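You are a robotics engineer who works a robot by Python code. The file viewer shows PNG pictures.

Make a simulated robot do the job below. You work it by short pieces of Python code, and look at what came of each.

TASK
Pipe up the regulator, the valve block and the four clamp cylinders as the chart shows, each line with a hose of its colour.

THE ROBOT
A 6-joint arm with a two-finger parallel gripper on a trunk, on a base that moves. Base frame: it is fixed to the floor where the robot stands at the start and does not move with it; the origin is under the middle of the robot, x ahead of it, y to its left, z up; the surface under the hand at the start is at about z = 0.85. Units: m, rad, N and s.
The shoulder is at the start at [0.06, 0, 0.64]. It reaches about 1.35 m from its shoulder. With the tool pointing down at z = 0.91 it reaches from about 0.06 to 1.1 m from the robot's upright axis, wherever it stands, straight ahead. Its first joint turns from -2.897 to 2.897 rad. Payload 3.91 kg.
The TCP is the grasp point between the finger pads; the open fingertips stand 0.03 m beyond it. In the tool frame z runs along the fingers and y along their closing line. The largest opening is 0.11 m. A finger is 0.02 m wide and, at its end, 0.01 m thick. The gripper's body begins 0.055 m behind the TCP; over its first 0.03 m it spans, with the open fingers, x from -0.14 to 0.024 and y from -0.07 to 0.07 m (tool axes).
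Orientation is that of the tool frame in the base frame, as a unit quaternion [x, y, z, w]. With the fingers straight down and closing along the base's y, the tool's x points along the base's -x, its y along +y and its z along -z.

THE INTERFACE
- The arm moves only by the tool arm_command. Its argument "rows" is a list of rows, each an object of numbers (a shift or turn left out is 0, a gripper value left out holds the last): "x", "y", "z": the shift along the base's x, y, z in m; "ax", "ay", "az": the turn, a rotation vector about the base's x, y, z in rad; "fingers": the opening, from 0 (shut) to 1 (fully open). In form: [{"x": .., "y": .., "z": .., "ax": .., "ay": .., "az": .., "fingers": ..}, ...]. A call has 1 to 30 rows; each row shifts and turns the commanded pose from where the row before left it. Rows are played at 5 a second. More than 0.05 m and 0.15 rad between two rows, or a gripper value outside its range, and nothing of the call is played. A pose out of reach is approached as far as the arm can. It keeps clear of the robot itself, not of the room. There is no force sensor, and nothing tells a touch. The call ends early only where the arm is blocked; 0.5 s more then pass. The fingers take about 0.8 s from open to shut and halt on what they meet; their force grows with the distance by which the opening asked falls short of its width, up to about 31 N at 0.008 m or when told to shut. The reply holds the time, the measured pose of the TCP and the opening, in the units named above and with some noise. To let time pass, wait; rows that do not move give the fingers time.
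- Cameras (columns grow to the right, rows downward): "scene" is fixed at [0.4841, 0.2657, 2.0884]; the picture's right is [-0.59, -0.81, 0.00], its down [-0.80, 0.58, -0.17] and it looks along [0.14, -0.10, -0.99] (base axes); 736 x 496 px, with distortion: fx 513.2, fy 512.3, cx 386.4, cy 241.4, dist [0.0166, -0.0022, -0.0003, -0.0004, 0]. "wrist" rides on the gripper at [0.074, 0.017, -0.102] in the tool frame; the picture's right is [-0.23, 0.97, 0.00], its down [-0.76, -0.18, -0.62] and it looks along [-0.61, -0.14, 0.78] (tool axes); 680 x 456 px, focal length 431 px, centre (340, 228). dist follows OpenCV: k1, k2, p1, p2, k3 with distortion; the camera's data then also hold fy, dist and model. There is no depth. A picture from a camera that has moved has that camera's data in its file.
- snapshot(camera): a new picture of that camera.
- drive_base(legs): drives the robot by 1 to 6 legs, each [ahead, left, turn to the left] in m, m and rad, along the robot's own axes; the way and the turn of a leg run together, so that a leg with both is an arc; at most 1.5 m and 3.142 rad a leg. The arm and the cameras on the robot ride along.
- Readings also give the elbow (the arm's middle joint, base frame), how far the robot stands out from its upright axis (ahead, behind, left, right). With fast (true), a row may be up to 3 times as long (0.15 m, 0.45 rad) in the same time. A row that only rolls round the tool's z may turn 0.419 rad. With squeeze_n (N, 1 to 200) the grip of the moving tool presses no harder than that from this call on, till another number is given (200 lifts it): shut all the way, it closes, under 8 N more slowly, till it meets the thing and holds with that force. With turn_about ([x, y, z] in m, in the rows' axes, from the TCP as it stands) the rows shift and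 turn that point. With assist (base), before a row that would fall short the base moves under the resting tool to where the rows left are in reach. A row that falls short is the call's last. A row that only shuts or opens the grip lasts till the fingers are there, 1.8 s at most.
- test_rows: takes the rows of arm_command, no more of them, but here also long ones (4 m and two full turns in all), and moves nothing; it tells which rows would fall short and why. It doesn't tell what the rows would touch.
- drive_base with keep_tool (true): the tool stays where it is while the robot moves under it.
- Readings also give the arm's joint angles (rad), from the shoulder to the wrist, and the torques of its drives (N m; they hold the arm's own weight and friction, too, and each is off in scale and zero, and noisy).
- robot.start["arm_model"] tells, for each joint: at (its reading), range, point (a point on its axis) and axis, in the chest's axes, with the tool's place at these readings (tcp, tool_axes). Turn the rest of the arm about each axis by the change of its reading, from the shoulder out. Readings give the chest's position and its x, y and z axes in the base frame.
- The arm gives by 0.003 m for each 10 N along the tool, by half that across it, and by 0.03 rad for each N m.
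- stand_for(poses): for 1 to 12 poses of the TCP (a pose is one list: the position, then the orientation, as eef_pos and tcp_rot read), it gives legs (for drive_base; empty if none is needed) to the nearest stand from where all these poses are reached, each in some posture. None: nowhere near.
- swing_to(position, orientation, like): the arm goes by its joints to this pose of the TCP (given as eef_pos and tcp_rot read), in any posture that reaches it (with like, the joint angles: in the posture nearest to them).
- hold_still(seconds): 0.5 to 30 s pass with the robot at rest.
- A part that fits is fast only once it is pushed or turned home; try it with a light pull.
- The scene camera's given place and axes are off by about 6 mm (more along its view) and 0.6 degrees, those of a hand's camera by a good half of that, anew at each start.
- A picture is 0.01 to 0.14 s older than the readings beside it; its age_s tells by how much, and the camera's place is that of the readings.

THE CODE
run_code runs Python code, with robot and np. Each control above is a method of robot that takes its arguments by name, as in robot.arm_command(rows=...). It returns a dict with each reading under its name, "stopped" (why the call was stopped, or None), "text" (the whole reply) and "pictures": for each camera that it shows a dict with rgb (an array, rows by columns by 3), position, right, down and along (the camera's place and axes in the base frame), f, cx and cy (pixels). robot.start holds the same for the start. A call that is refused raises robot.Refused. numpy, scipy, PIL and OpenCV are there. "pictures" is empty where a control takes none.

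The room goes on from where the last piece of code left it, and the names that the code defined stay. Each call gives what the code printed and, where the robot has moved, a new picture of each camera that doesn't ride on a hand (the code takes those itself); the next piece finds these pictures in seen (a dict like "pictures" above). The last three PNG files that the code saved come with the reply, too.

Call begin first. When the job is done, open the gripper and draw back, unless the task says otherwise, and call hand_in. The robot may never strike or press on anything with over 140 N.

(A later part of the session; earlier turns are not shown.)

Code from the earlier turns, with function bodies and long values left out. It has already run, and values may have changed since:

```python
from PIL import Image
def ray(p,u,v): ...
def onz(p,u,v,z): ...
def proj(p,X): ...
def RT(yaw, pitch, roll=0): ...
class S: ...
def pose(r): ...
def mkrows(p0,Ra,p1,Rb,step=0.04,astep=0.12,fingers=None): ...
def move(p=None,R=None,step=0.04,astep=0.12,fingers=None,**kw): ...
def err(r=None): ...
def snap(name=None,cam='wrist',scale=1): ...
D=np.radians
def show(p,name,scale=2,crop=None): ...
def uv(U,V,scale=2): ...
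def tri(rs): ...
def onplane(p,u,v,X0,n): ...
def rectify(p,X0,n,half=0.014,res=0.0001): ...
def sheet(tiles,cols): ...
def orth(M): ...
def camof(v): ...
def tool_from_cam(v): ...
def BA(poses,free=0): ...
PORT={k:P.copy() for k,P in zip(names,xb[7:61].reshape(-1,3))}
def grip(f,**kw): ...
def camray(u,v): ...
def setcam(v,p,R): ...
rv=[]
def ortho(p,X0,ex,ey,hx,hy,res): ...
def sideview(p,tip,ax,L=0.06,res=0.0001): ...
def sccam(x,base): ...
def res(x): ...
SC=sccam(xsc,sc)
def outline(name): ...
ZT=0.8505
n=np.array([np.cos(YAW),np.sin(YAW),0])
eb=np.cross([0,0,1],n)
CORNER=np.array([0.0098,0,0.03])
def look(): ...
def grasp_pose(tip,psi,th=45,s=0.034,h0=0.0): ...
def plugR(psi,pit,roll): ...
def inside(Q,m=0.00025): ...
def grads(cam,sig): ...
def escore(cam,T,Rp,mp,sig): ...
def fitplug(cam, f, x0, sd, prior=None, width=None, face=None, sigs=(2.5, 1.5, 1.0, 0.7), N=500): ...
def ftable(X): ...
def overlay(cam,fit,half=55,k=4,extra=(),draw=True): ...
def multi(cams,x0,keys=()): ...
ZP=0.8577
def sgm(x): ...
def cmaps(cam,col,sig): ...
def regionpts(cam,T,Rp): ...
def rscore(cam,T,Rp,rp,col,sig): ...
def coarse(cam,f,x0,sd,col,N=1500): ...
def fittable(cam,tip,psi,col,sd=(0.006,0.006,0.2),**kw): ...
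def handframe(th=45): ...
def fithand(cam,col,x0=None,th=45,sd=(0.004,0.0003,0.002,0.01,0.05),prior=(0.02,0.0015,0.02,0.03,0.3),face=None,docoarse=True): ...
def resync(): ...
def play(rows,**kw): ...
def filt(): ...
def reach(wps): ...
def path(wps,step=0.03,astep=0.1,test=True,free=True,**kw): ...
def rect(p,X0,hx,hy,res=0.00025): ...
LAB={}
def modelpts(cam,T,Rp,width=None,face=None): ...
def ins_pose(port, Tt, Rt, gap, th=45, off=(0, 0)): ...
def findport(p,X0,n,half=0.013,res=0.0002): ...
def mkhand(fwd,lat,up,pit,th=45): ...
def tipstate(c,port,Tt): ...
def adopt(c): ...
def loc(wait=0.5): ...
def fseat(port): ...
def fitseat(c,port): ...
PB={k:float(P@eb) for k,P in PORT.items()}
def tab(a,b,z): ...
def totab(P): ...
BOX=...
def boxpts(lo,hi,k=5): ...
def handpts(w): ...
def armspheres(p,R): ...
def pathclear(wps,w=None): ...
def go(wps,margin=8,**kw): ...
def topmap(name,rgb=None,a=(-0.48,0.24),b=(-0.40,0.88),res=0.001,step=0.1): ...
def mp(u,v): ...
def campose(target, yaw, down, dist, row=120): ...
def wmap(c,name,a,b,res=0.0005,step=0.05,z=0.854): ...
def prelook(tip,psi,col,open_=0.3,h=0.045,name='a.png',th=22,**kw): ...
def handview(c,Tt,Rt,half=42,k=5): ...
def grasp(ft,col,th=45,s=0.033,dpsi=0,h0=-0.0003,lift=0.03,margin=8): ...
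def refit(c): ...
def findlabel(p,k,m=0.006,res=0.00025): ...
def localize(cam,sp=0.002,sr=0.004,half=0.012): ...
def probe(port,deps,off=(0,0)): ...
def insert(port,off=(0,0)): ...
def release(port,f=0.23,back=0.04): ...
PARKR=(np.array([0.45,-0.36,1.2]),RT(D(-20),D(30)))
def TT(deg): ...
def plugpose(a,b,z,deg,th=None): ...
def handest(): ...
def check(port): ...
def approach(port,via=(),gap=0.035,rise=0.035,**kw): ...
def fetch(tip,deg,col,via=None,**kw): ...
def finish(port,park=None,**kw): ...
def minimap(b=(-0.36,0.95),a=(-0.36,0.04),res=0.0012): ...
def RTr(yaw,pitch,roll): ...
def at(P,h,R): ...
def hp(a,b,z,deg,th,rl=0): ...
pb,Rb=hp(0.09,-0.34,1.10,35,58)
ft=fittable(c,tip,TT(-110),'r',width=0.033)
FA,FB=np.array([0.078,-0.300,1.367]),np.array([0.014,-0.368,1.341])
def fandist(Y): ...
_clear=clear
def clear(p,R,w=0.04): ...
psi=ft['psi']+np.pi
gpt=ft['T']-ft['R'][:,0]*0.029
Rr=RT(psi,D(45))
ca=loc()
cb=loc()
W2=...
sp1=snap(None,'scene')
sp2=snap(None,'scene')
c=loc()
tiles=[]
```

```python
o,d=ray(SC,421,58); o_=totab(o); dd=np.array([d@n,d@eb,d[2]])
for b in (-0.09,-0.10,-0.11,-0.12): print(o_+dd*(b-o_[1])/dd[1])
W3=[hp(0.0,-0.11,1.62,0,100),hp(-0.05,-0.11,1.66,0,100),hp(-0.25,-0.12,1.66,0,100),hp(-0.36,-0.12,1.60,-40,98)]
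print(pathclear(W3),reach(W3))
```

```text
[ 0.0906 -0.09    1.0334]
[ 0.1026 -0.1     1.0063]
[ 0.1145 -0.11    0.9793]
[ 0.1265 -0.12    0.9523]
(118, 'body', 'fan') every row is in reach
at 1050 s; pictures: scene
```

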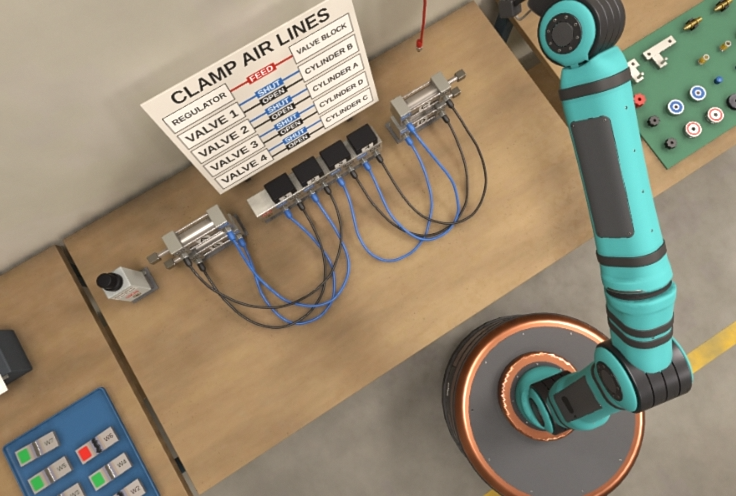

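```python
go([hp(0.015,-0.11,1.605,0,100)],step=0.008,margin=20)
go([hp(-0.10,-0.11,1.61,0,100),hp(-0.25,-0.12,1.60,0,98)],step=0.012,margin=20)
W4=[hp(-0.34,-0.14,1.50,-55,95),hp(-0.36,-0.14,1.44,-85,90)]
print(pathclear(W4),reach(W4))
go(W4,step=0.012,astep=0.07,margin=20); S.last=robot.hold_still(seconds=4); print(S.last['joint angles'])
c=look(); show(c,'v0.png',1)
```

```text
(292, 'upper', 'table') every row is in reach
[-0.136, -0.215, 0.0, 1.452, -1.613, 1.696, 1.239]
at 1070 s; pictures: scene, v0.png
```

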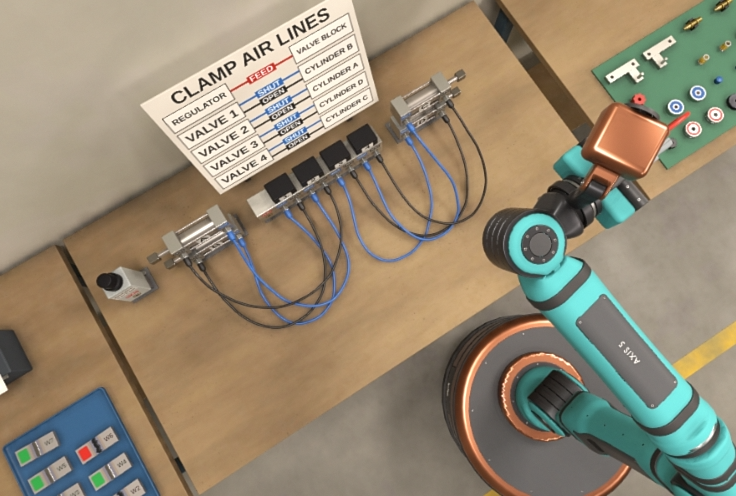

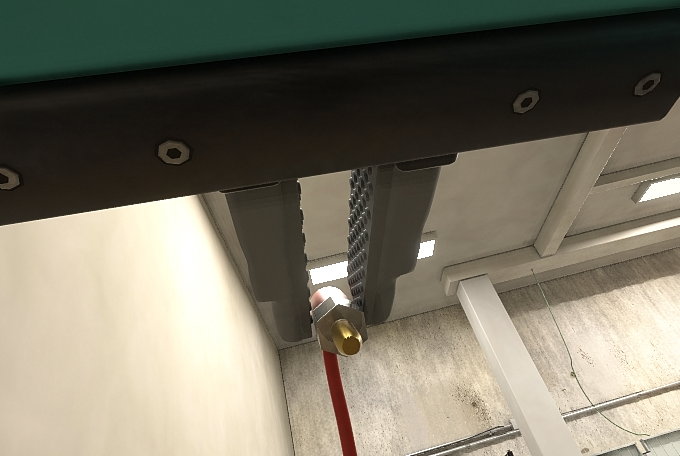

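```python
W5=[hp(-0.36,-0.06,1.405,-90,88),hp(-0.36,0.04,1.37,-90,85),hp(-0.36,0.22,1.27,-90,72),hp(-0.36,0.44,1.10,-90,55),hp(-0.36,0.60,0.94,-90,45),hp(-0.36,0.66,0.872,-90,45)]
print(pathclear(W5),reach(W5))
go(W5[:3],step=0.02,margin=20); m1=minimap(a=(-0.47,-0.15))
go(W5[3:],step=0.02,margin=20); m2=minimap(a=(-0.47,-0.15))
sheet([m1,m2],1).save('a.png')
```

```text
(49, 'cam', 'table') would fall short: row 2, 3, 4, 5, 6 (row 2: joint 5 at its end (1 is at the shoulder); short by 0.067 m and 0.035 rad; no clear posture reaches the last pose from here; it does with the base 0.0 m ahead and 0.2 to the left; it does with the tool turned by [0.262, -0.017, 0.0] rad about the base axes; with assist the robot looks for a place from which the rows are in reach)
Traceback (most recent call last):
  File "code95", line 4, in <module>
    go(W5[:3],step=0.02,margin=20); m1=minimap(a=(-0.47,-0.15))
    ~~^^^^^^^^^^^^^^^^^^^^^^^^^^^^
  File "code33", line 43, in go
    return path(wps,**kw)
  File "code23", line 26, in path
    if 'every row is in reach' not in t_: raise RuntimeError(t_)
                                          ^^^^^^^^^^^^^^^^^^^^^^
RuntimeError: would fall short: row 2, 3 (row 2: joint 5 at its end (1 is at the shoulder); short by 0.067 m and 0.035 rad; no clear posture reaches the last pose from here; it does with the base 0.1 m ahead and 0.0 to the left; it does with the tool turned by [0.367, -0.14, 0.349] rad about the base axes; with assist the robot looks for a place from which the rows are in reach)
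at 1070 s; pictures: scene
```

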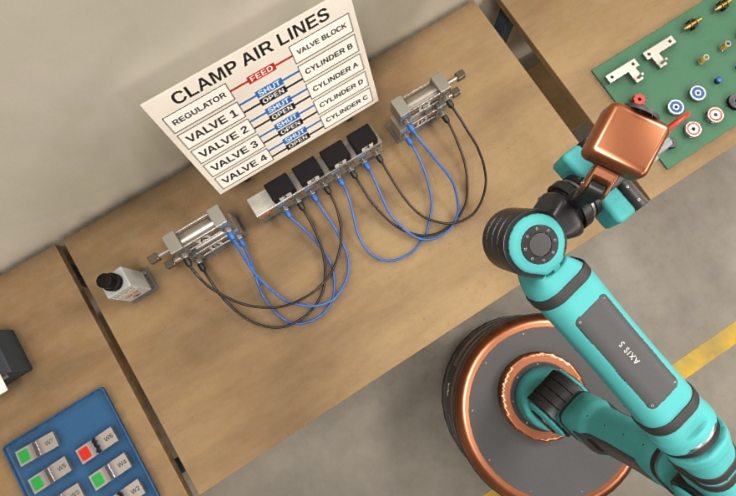

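```python
W5=[hp(-0.385,-0.07,1.405,-65,88),hp(-0.395,0.03,1.37,-55,85),hp(-0.40,0.21,1.27,-45,72),hp(-0.40,0.43,1.10,-48,55),hp(-0.39,0.59,0.94,-55,45),hp(-0.385,0.65,0.872,-62,45)]
print(pathclear(W5),reach(W5))
go(W5[:3],step=0.02,margin=20); m1=minimap(a=(-0.47,-0.15))
go(W5[3:],step=0.02,margin=20); m2=minimap(a=(-0.47,-0.15))
sheet([m1,m2],1).save('a.png'); print(S.last['joint angles'])
```

```text
(49, 'cam', 'table') every row is in reach
[-1.094, 0.469, 0.0, 1.367, -0.6, 1.817, 2.26]
at 1082 s; pictures: scene, a.png
```

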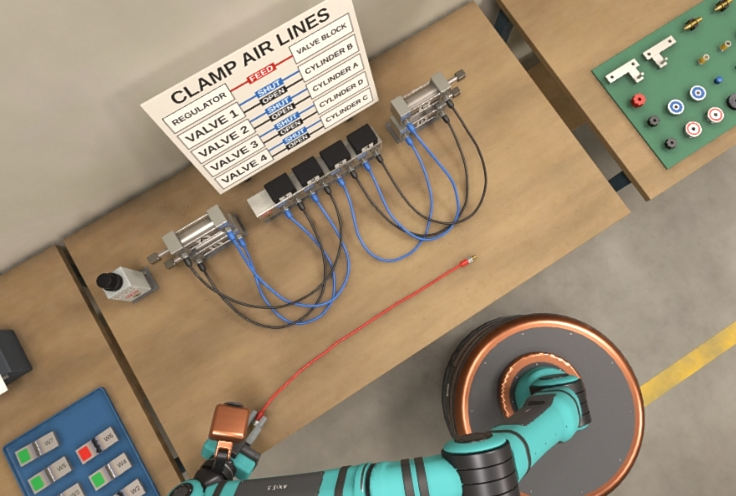

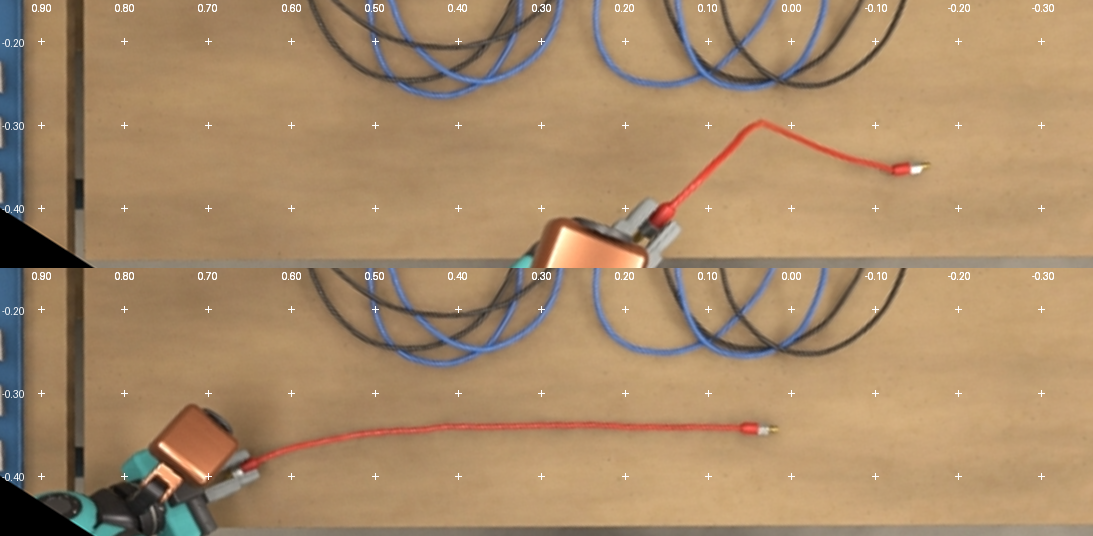

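```python
go([hp(-0.365,0.65,0.865,-72,45),hp(-0.365,0.65,ZT+0.001,-72,45)],step=0.005,margin=15)
grip(0.3); go([hp(-0.365,0.65,0.93,-72,45),hp(-0.36,0.60,1.03,-40,30),hp(-0.36,0.60,1.03,30,22)],step=0.03,margin=20)
tip=tab(-0.365,0.65,ZP)+0.029*np.array([np.cos(TT(108)),np.sin(TT(108)),0])
h=fetch(tip,108,'r')
c=approach('REG',via=[plugpose(-0.33,0.70,0.93,90),plugpose(-0.22,0.76,1.0,40),plugpose(-0.11,0.75,0.97,3)])
```

```text
prelook: score 2.19 colour 2.14 tip(a,b) [-0.3745  0.6801] psi(table) 104.7 roll 34 shift [-0.3103  2.5124] 0
torque change [-0.08  4.23 -0.63  2.19 -0.56  0.02  0.06]
width 0.0151 0.015
score 1.57  s30 fwd 2.7 lat -0.0 up 8.0 | yaw -0.0 pitch -0.5 roll 35 | tip [32.7 -0.   7.8]
score 1.82  s30 fwd 2.3 lat 0.1 up 8.3 | yaw -0.0 pitch 0.4 roll 5 | tip [32.3  0.1  8.5]
2 lm rms 0.01 [-1.0995 -0.2667 -1.0195 -1.4521  0.4246 -0.6078]
score 1.68  s30 fwd 2.0 lat -0.3 up 8.0 | yaw -0.0 pitch -0.4 roll 7 | tip [32.  -0.3  7.8] 0.015
hand 3 (array([32.3121, -0.0889,  8.0035]), np.float64(-0.1974773492968124))
at 1109 s; pictures: scene, b.png, c.png
```

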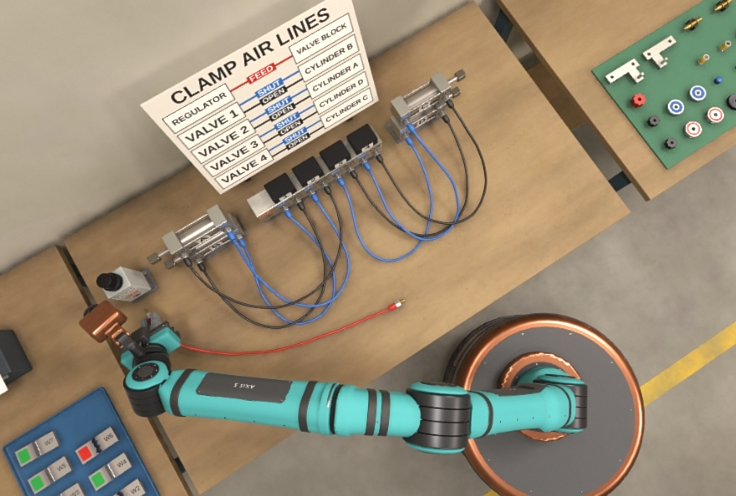

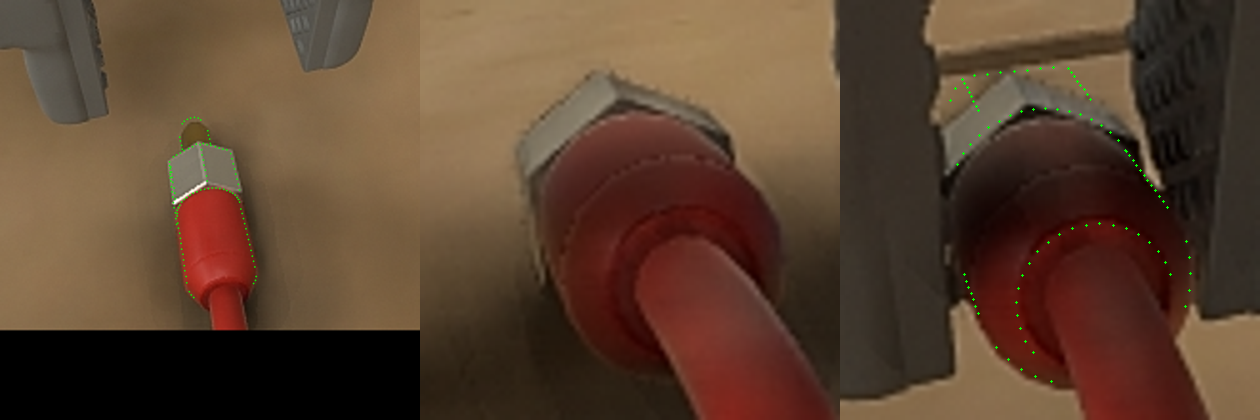

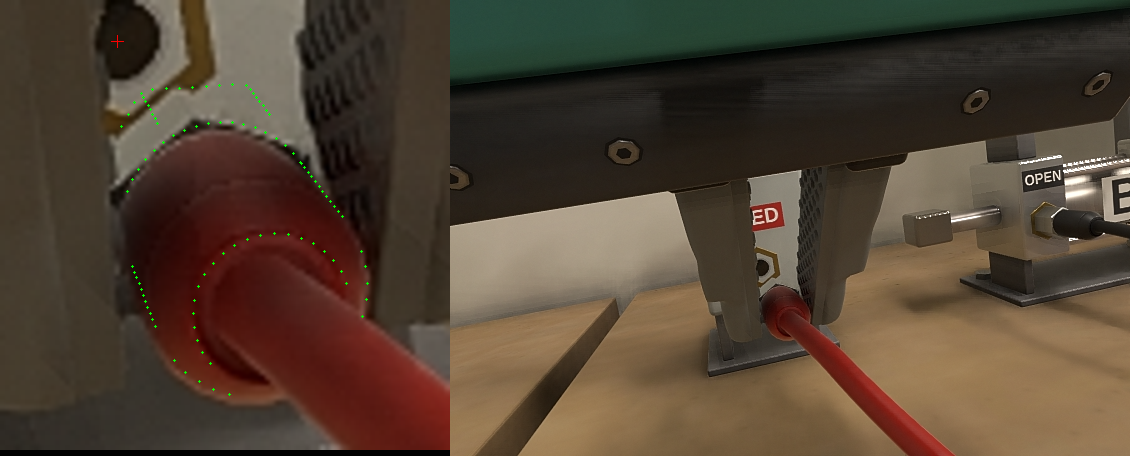

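```python
o,d=ray(SC,105.5,281); o_=totab(o); dd=np.array([d@n,d@eb,d[2]]); print('knob top',o_+dd*(PB['REG']-o_[1])/dd[1])
print('body top',onplane(rv[4],*uv(535,416),PORT['REG'],n),'knob sides',totab(onplane(rv[4],*uv(482,385),tab(0.028,0,0),n)),totab(onplane(rv[4],*uv(580,372),tab(0.028,0,0),n)))
def refit2(cam,pit0=0,pp=0.06):
    p,R=cam['tool']; F=R@handframe(45); O=p+R@CORNER
    def f(X):
        Rl=plugR(X[:,3],X[:,4],D(31)+0.08*np.tanh(X[:,5]/0.3)); T=X[:,:3]+0.030*Rl[:,:,0]; return O+T@F.T,F@Rl
    ft=fitplug(cam,f,np.array([0.003,0,0.007,0,D(pit0),-0.3]),np.array([0.0015,0.0002,0.0012,0.003,0.03,0]),prior=np.array([0.002,0.0005,0.004,0.006,pp]),width=0.016,sigs=(2.0,1.3,0.9,0.7,0.7),N=640)
    ft['Tt']=R.T@(ft['T']-p); ft['Rt']=R.T@ft['R']; x=ft['x']
    ft['txt']='score %.2f  s30 fwd %.1f lat %.1f up %.1f | yaw %.1f pitch %.1f | tip %s'%(ft['score'],*(x[:3]*1000),*np.degrees(x[3:5]),np.round(F.T@(ft['T']-O)*1000,1)); return ft
tiles=[]
for w in (plugpose(-0.16,0.74,0.95,0,25),plugpose(-0.10,0.70,0.93,10,45)):
    go([w],step=0.015); c=loc(); h=refit2(c,-2); print(h['txt']); tiles.append(overlay(c,h,42,8))
sheet(tiles,2).save('a.png')
print(clear(*ins_pose('REG',S.Tt,S.Rt,-0.0135),0.026)[:4])
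```

```text
knob top [0.0212 0.7417 1.0199]
body top [0.9075 0.6739 0.9798] knob sides [0.028  0.7612 0.9907] [0.028  0.7214 0.9899]
score 2.00  s30 fwd 1.8 lat -0.1 up 7.6 | yaw 0.2 pitch -1.8 | tip [31.8  0.   6.6]
score 1.42  s30 fwd 2.2 lat -0.3 up 6.6 | yaw -0.2 pitch -5.1 | tip [32.1 -0.4  4. ]
[(0, 'copper', 'reg'), (5, 'fing', 'reg'), (44, 'box', 'reg'), (54, 'body', 'reg')]
at 1113 s; pictures: scene, a.png
```

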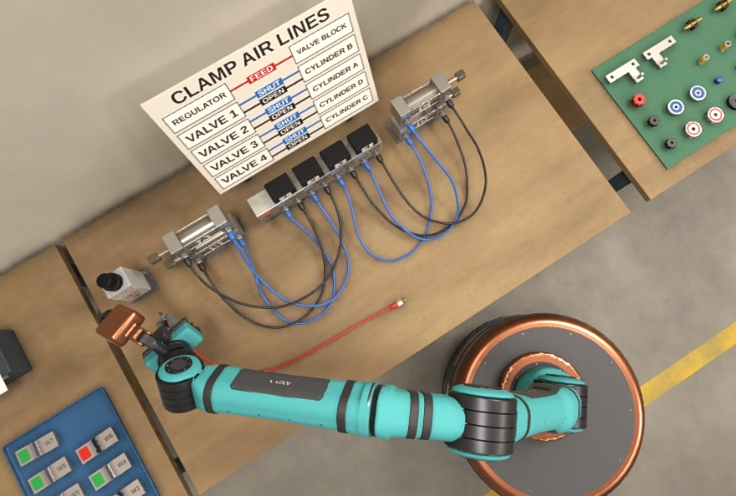

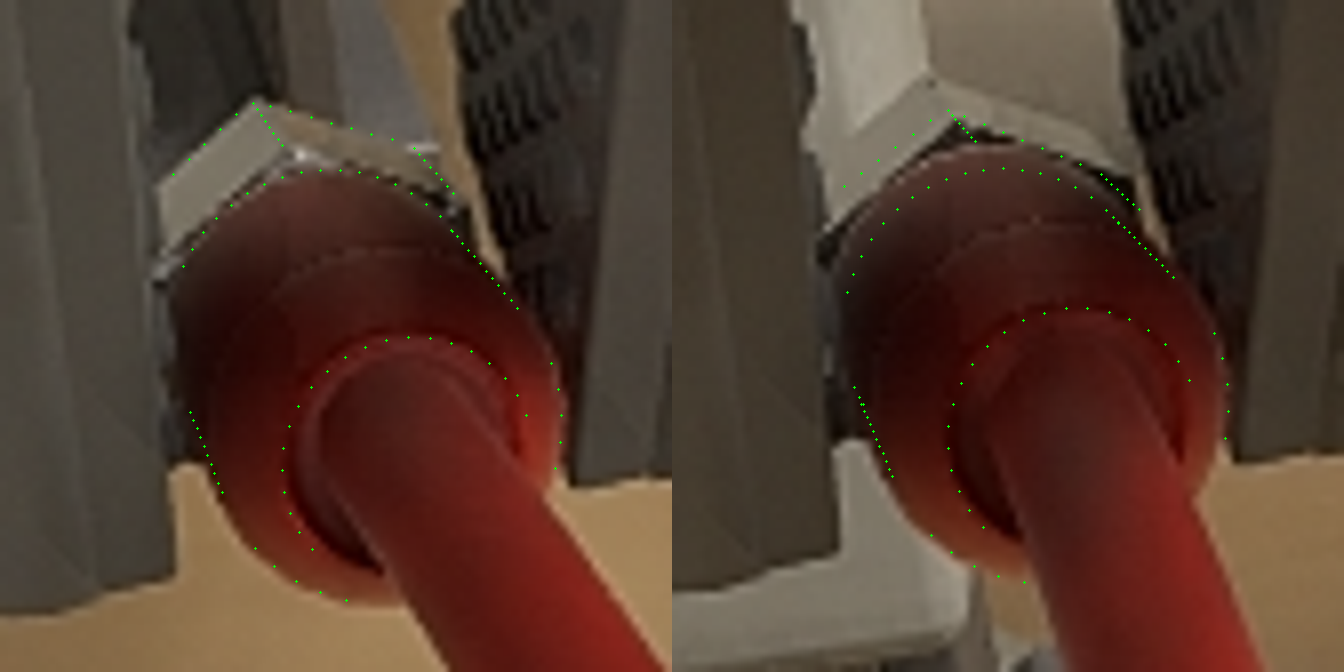

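```python
BOX['reg']=([0,PB['REG']-0.028,0.85],[0.056,PB['REG']+0.028,0.982]); BOX['knob']=([0.004,PB['REG']-0.021,0.85],[0.05,PB['REG']+0.021,1.021])
S.Tt,S.Rt=mkhand(32.0,0,6.5,-2.0)
print(clear(*ins_pose('REG',S.Tt,S.Rt,-0.0135),0.026)[:4])
go([ins_pose('REG',S.Tt,S.Rt,0.05,off=(0,0.015))],step=0.015); 
go([ins_pose('REG',S.Tt,S.Rt,0.035,off=(0.002,0))],step=0.01); c=loc(); print(c['lm'],c['rms'],c['dx']*1000); adopt(c)
Image.fromarray(overlay(c,{'T':c['tool'][0]+c['tool'][1]@S.Tt,'R':c['tool'][1]@S.Rt},55,6,extra=[(PORT['REG'],'red')],draw=False)).save('c.png')
```

```text
[(5, 'fing', 'reg'), (9, 'fing', 'knob'), (12, 'copper', 'knob'), (46, 'copper', 'reg')]
['BO*', 'REGh*'] 0.004424328415926899 [-0.5776  0.1039 -0.0335 -0.5259  0.0542 -0.3615]
at 1116 s; pictures: scene, c.png
```

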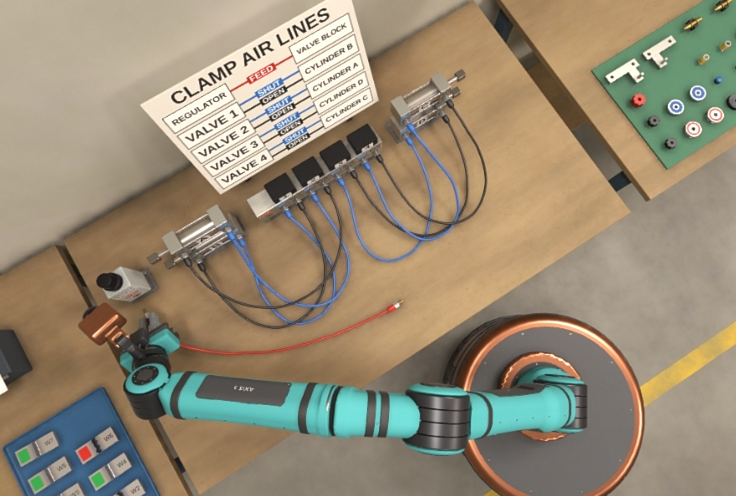

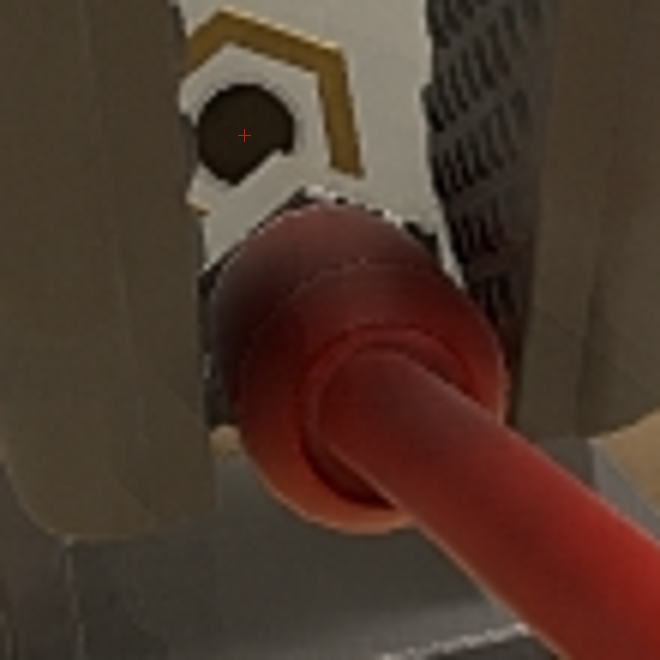

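```python
def probe(port,deps,off=(0,0),stop=None):
    for dep in deps:
        move(*ins_pose(port,S.Tt,S.Rt,-dep*0.001,S.th,off),step=0.002 if dep>-5 else 0.006); c=loc(); s_=tipstate(c,port,S.Tt)
        rd=(tipstate({'tool':c['eef']},port,S.Tt)[0]+tipstate({'tool':c['read']},port,S.Tt)[0])/2
        print('cmd %.1f -> %s read %.1f lm %s rms %.2f tq %s'%(dep,np.round(s_,2),rd,c['lm'],c['rms'],S.last['joint torques'][5])); S.tiles.append(handview(c,S.Tt,S.Rt))
        if stop and len(c['lm'])>=2 and dep-s_[0]>stop: print('halt'); break
    return c
S.tiles=[]
c=probe('REG',(-8,-5.5)); 
if len(c['lm'])>=2: S.p=c['tool'][0].copy()
c=probe('REG',(-3,2,5),stop=3)
sheet(S.tiles[-3:],3).save('a.png')
```

```text
cmd -8.0 -> [-7.87  0.1  -0.5 ] read -6.5 lm ['BO*', 'REGh*'] rms 0.00 tq 0.0
cmd -5.5 -> [-5.26  0.14 -0.53] read -3.7 lm ['BO*', 'REGh*'] rms 0.00 tq -0.04
cmd -3.0 -> [-3.48 -0.06  0.32] read -3.2 lm ['BO*', 'REGh*'] rms 0.00 tq -0.1
cmd 2.0 -> [ 2.14 -0.16  0.73] read 2.7 lm ['BO*', 'REGh*'] rms 0.00 tq -0.04
cmd 5.0 -> [ 5.03 -0.11  0.42] read 5.1 lm ['REGh*'] rms 0.00 tq -0.54
at 1124 s; pictures: scene, a.png
```

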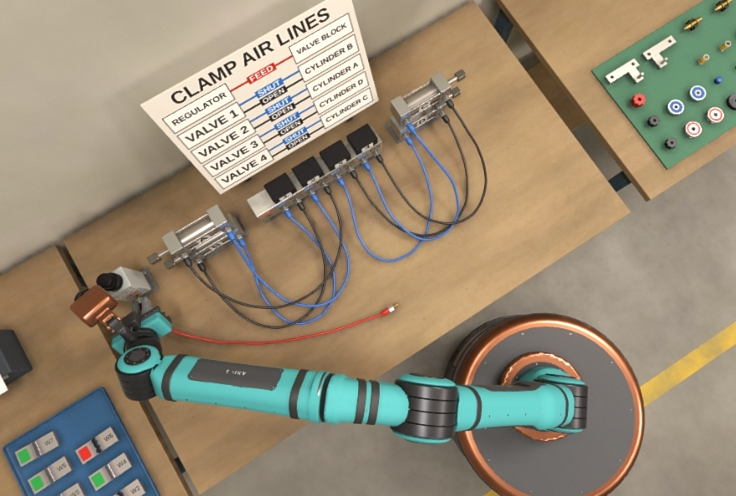

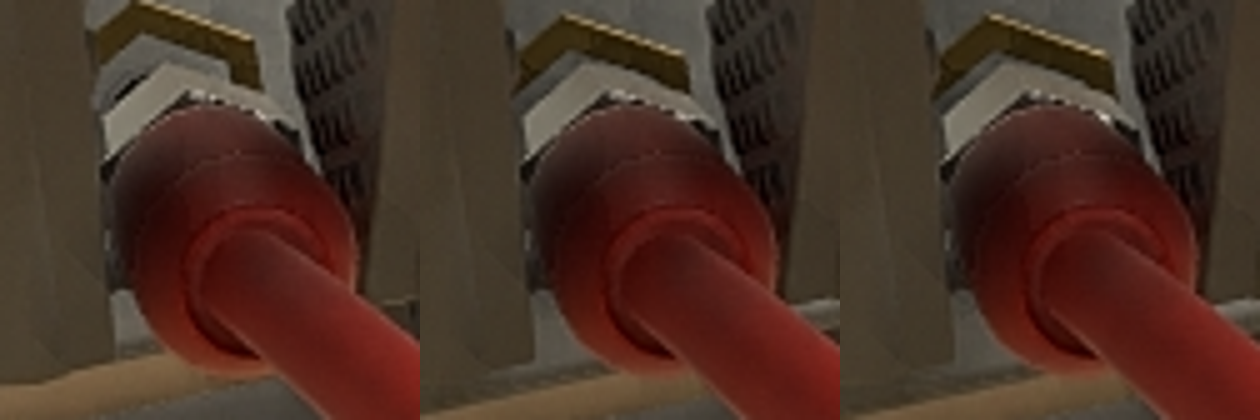

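```python
c=probe('REG',(0,))
Xr=tab(0.016,PB['BO']+0.061,0.901); print(proj(c,Xr))
LAB['ROD']=(Xr,rect(c,Xr,0.012,0.011)); Image.fromarray(rect(c,Xr,0.025,0.02)).save('b.png')
S.tiles=[]
c=probe('REG',(5,10,14,17,19.5),stop=9)
sheet(S.tiles[-3:],3).save('a.png')
```

```text
cmd 0.0 -> [-0.39  0.22  0.4 ] read 0.2 lm ['BO*', 'REGh*'] rms 0.00 tq -0.09
[163.9986 210.926 ]
cmd 5.0 -> [3.8  0.01 0.54] read 5.0 lm ['REGh*', 'ROD*'] rms 0.01 tq -0.4
cmd 10.0 -> [ 9.49 -0.16  0.37] read 8.2 lm ['REGh*', 'ROD*'] rms 0.01 tq -0.88
cmd 14.0 -> [8.27 0.26 0.71] read 9.7 lm ['REGh*', 'ROD*'] rms 0.02 tq -1.78
cmd 17.0 -> [10.38  0.25  0.67] read 12.3 lm ['REGh*', 'ROD*'] rms 0.02 tq -2.5
cmd 19.5 -> [15.66 -0.07  0.41] read 16.1 lm ['REGh*', 'ROD*'] rms 0.02 tq -1.84
at 1131 s; pictures: scene, b.png, a.png
```

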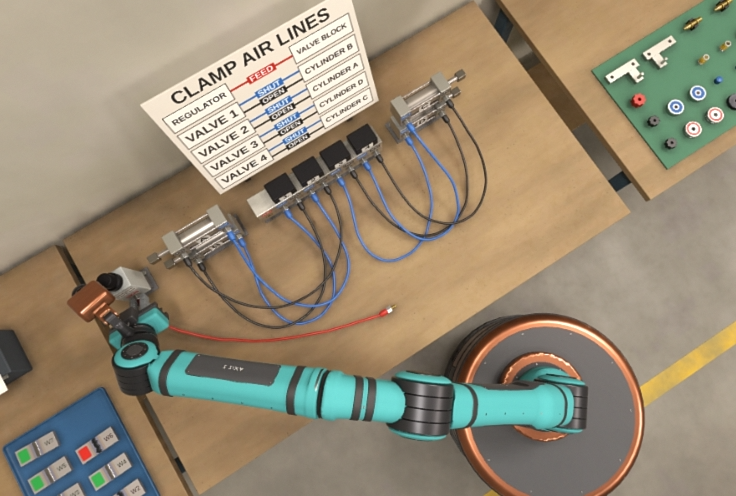

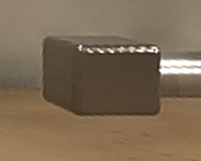

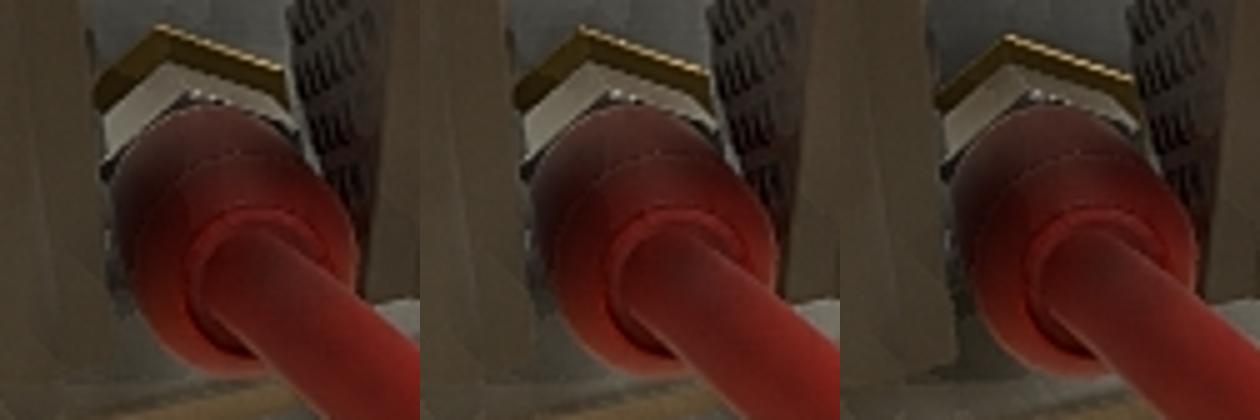

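```python
S.tiles=[]
c=probe('REG',(21.5,23,17,13.8,21,16.5))
sheet([S.tiles[i] for i in (1,3,5)],3).save('a.png')
```

```text
cmd 21.5 -> [19.86 -2.67 -0.47] read 16.0 lm ['ROD*'] rms 0.01 tq -2.69
cmd 23.0 -> [23.  0.  0.] read 16.3 lm [] rms 9.00 tq -3.75
cmd 17.0 -> [15.68  0.01  0.36] read 16.1 lm ['REGh*', 'ROD*'] rms 0.03 tq -1.29
cmd 13.8 -> [14.48  0.08  0.39] read 16.5 lm ['REGh*', 'ROD*'] rms 0.03 tq 0.2
cmd 21.0 -> [19.29 -2.69 -0.65] read 15.8 lm ['ROD*'] rms 0.01 tq -2.17
cmd 16.5 -> [15.7  -0.03  0.35] read 16.3 lm ['REGh*', 'ROD*'] rms 0.03 tq -0.93
at 1139 s; pictures: scene, a.png
```

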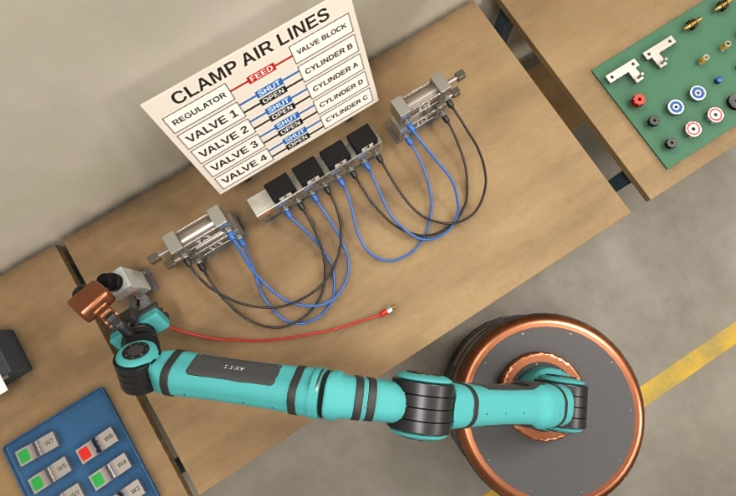

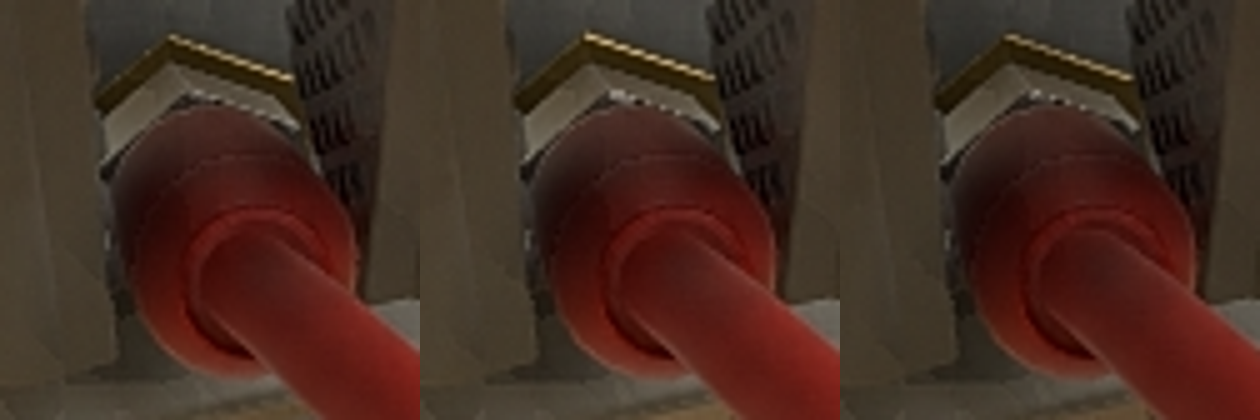

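```python
del LAB['ROD']
release('REG'); go([(S.p+[-0.05,0,0.1],S.R),PARKR],step=0.04); topmap('b.png')
```

```text
at 1151 s; pictures: scene, b.png
```

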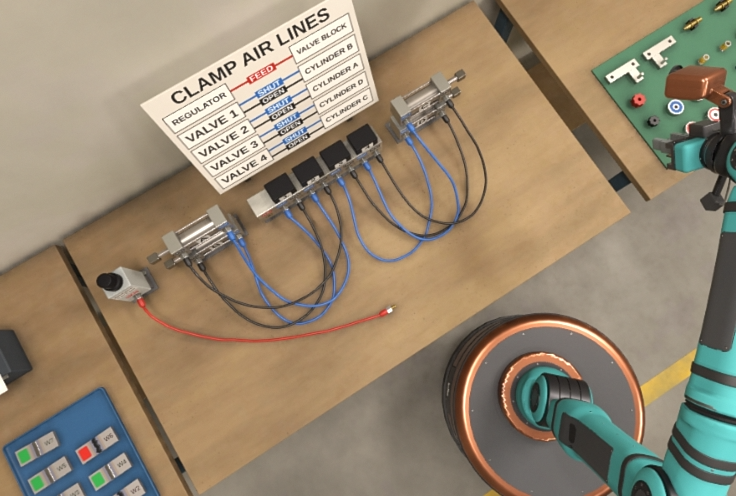

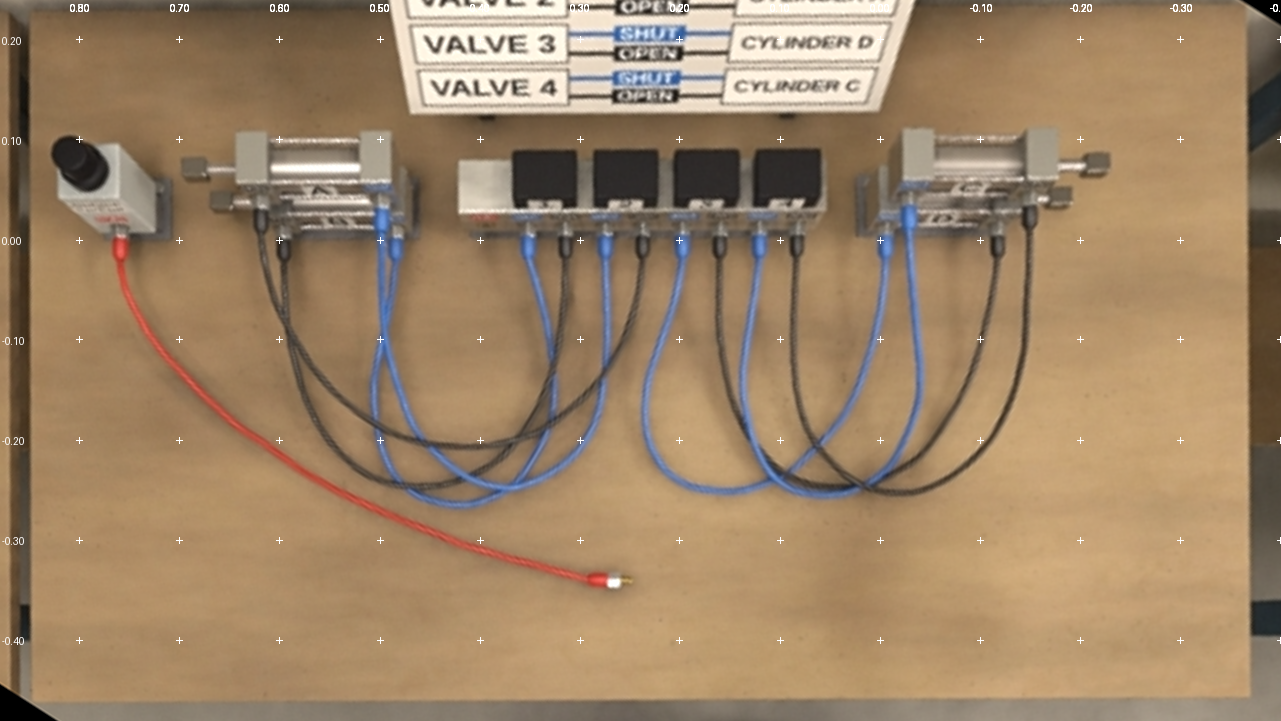

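```python
h=fetch(mp(634,580),-92,'r',via=[(np.array([0.5,-0.05,1.15]),RT(D(-60),D(22)))])
c=approach('F',via=[plugpose(-0.31,0.32,0.96,-85),plugpose(-0.22,0.37,1.04,-40),plugpose(-0.11,0.385,1.02,-5)],rise=0.04)
h=refit2(c); print(h['txt'])
```

```text
prelook: score 2.37 colour 2.03 tip(a,b) [-0.3413  0.2458] psi(table) -90.8 roll 27 shift [-1.328  -0.1311] 0
torque change [-0.4   0.49 -0.06 -0.31 -0.06 -0.03  0.  ]
width 0.0149 0.0149
score 1.59  s30 fwd 0.9 lat -0.1 up 6.8 | yaw 0.2 pitch 3.6 roll -23 | tip [30.8 -0.1  8.7]
score 1.94  s30 fwd 0.2 lat 0.1 up 7.3 | yaw -0.6 pitch -0.5 roll 84 | tip [30.2 -0.2  7. ]
7 lm rms 0.06 [ 0.4425  1.4169 -1.4488 -0.665   0.1173 -5.262 ]
score 1.74  s30 fwd 1.6 lat -0.0 up 7.1 | yaw -0.3 pitch 1.4 roll 32 | tip [31.6 -0.2  7.8] 0.015
hand 2 (array([30.8603, -0.2102,  7.422 ]), np.float64(0.4177634996272568))
score 1.74  s30 fwd 1.5 lat -0.1 up 7.1 | yaw -0.3 pitch 1.2 | tip [31.5 -0.2  7.8]
at 1172 s; pictures: scene, b.png, c.png
```

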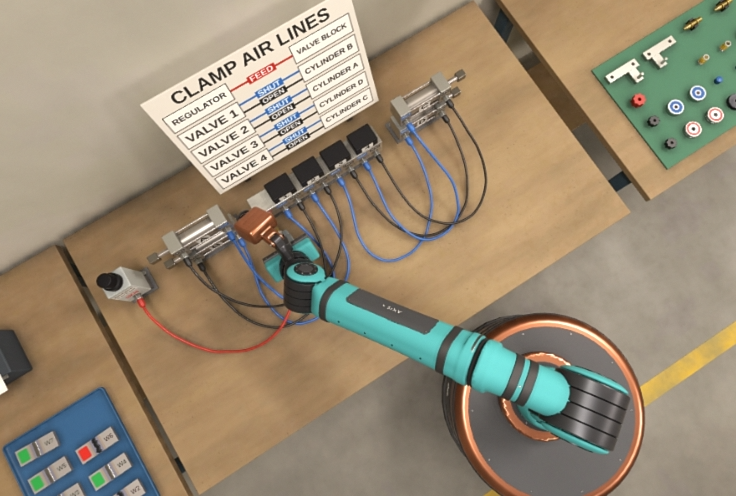

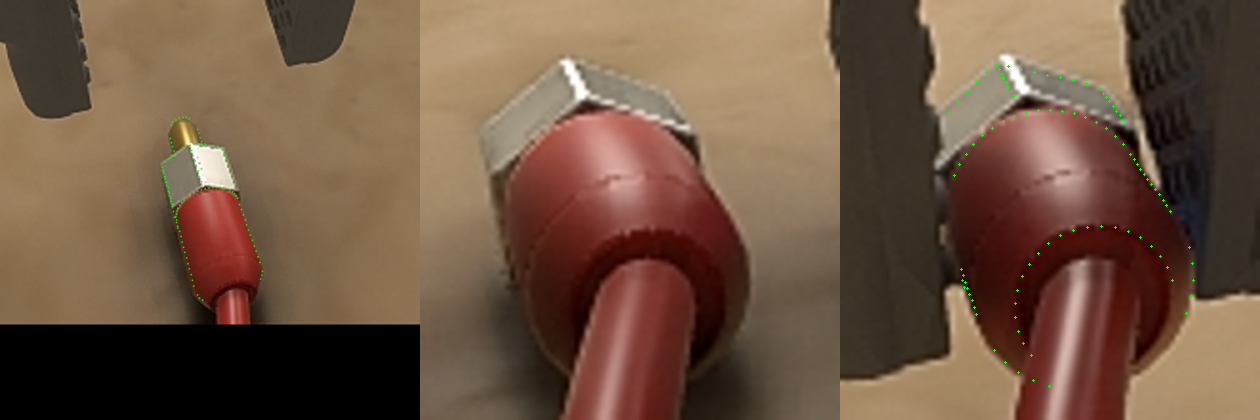

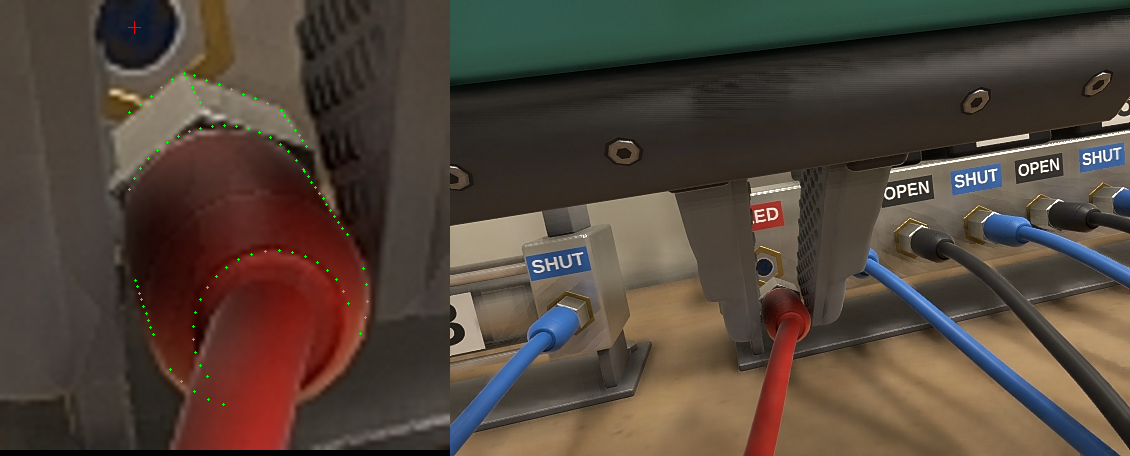

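```python
S.Tt,S.Rt=mkhand(31.3,0,7.4,0.8)
finish('F')
```

```text
cmd -3.2 -> [-3.52  0.7  -0.39] lm 5 rms 0.04 tq -0.18
cmd 2.0 -> [ 1.86 -0.07 -0.13] lm 5 rms 0.04 tq -0.21
cmd 5.0 -> [3.55 0.28 0.34] lm 5 rms 0.04 tq -0.31
cmd 10.0 -> [7.61 0.25 0.33] lm 4 rms 0.04 tq -0.58
cmd 14.0 -> [9.32 0.25 0.37] lm 4 rms 0.04 tq -1.36
cmd 17.0 -> [12.85  0.23  0.35] lm 5 rms 0.04 tq -1.31
cmd 19.5 -> [14.01  0.2   0.4 ] lm 5 rms 0.04 tq -2.18
cmd 21.5 -> [14.13  0.11  0.38] lm 5 rms 0.03 tq -3.04
cmd 12.4 -> [13.78  0.07  0.19] lm 5 rms 0.04 tq 0.25
cmd 19.6 -> [14.05  0.07  0.28] lm 5 rms 0.03 tq -1.83
home True depth 14.1 held True
at 1200 s; pictures: scene, a.png, b.png
```

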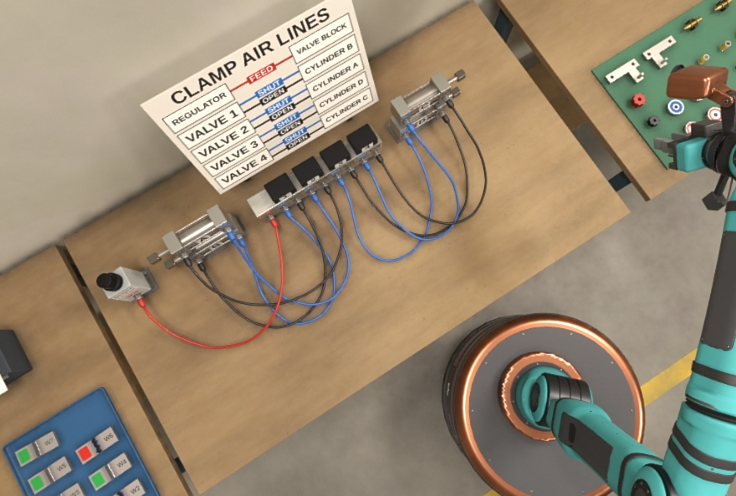

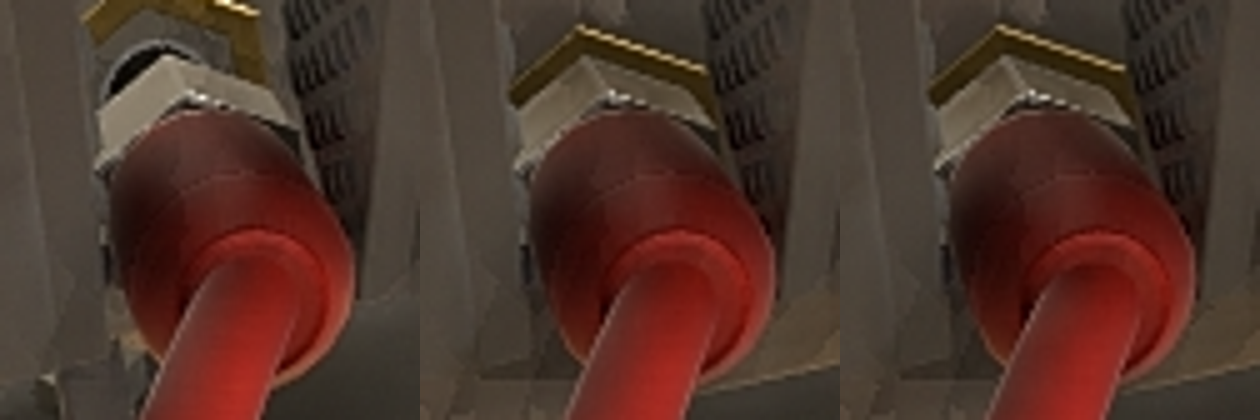

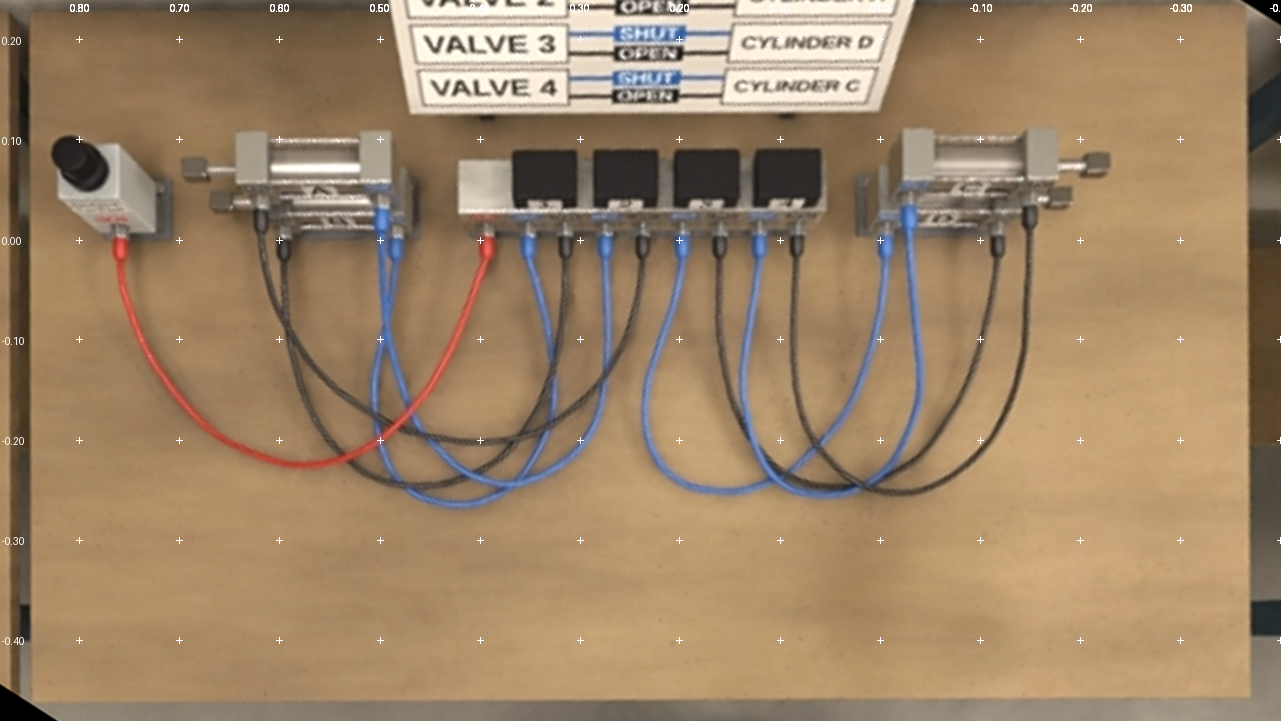

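```python
print(PARKR)
print(S.p, S.R)
for k,v in PORT.items(): print(k, v)
topmap('final_top.png')
```

```text
(array([ 0.45, -0.36,  1.2 ]), array([[-0.8138,  0.342 ,  0.4698],
       [ 0.2962,  0.9397, -0.171 ],
       [-0.5   ,  0.    , -0.866 ]]))
[ 0.45 -0.36  1.2 ] [[-0.8138  0.342   0.4698]
 [ 0.2962  0.9397 -0.171 ]
 [-0.5     0.     -0.866 ]]
DS [ 0.8522 -0.0583  0.8966]
CS [ 0.8521 -0.0583  0.9816]
DO [ 0.8441 -0.1661  0.8964]
V4O [0.8587 0.0275 0.9006]
F [0.8812 0.3246 0.9008]
BS [0.8879 0.4122 0.8969]
AS [0.8877 0.4122 0.9818]
BO [0.8961 0.5198 0.8969]
REG [0.9076 0.6752 0.9011]
AO [0.8961 0.5198 0.9818]
CO [ 0.8443 -0.1662  0.9814]
V1S [0.8782 0.2847 0.9008]
V1O [0.8755 0.2489 0.9008]
V2S [0.8726 0.211  0.9007]
V2O [0.8699 0.1751 0.9007]
V3S [0.867  0.1372 0.9007]
V3O [0.8643 0.1013 0.9006]
V4S [0.8614 0.0634 0.9006]
at 1200 s; pictures: final_top.png
```

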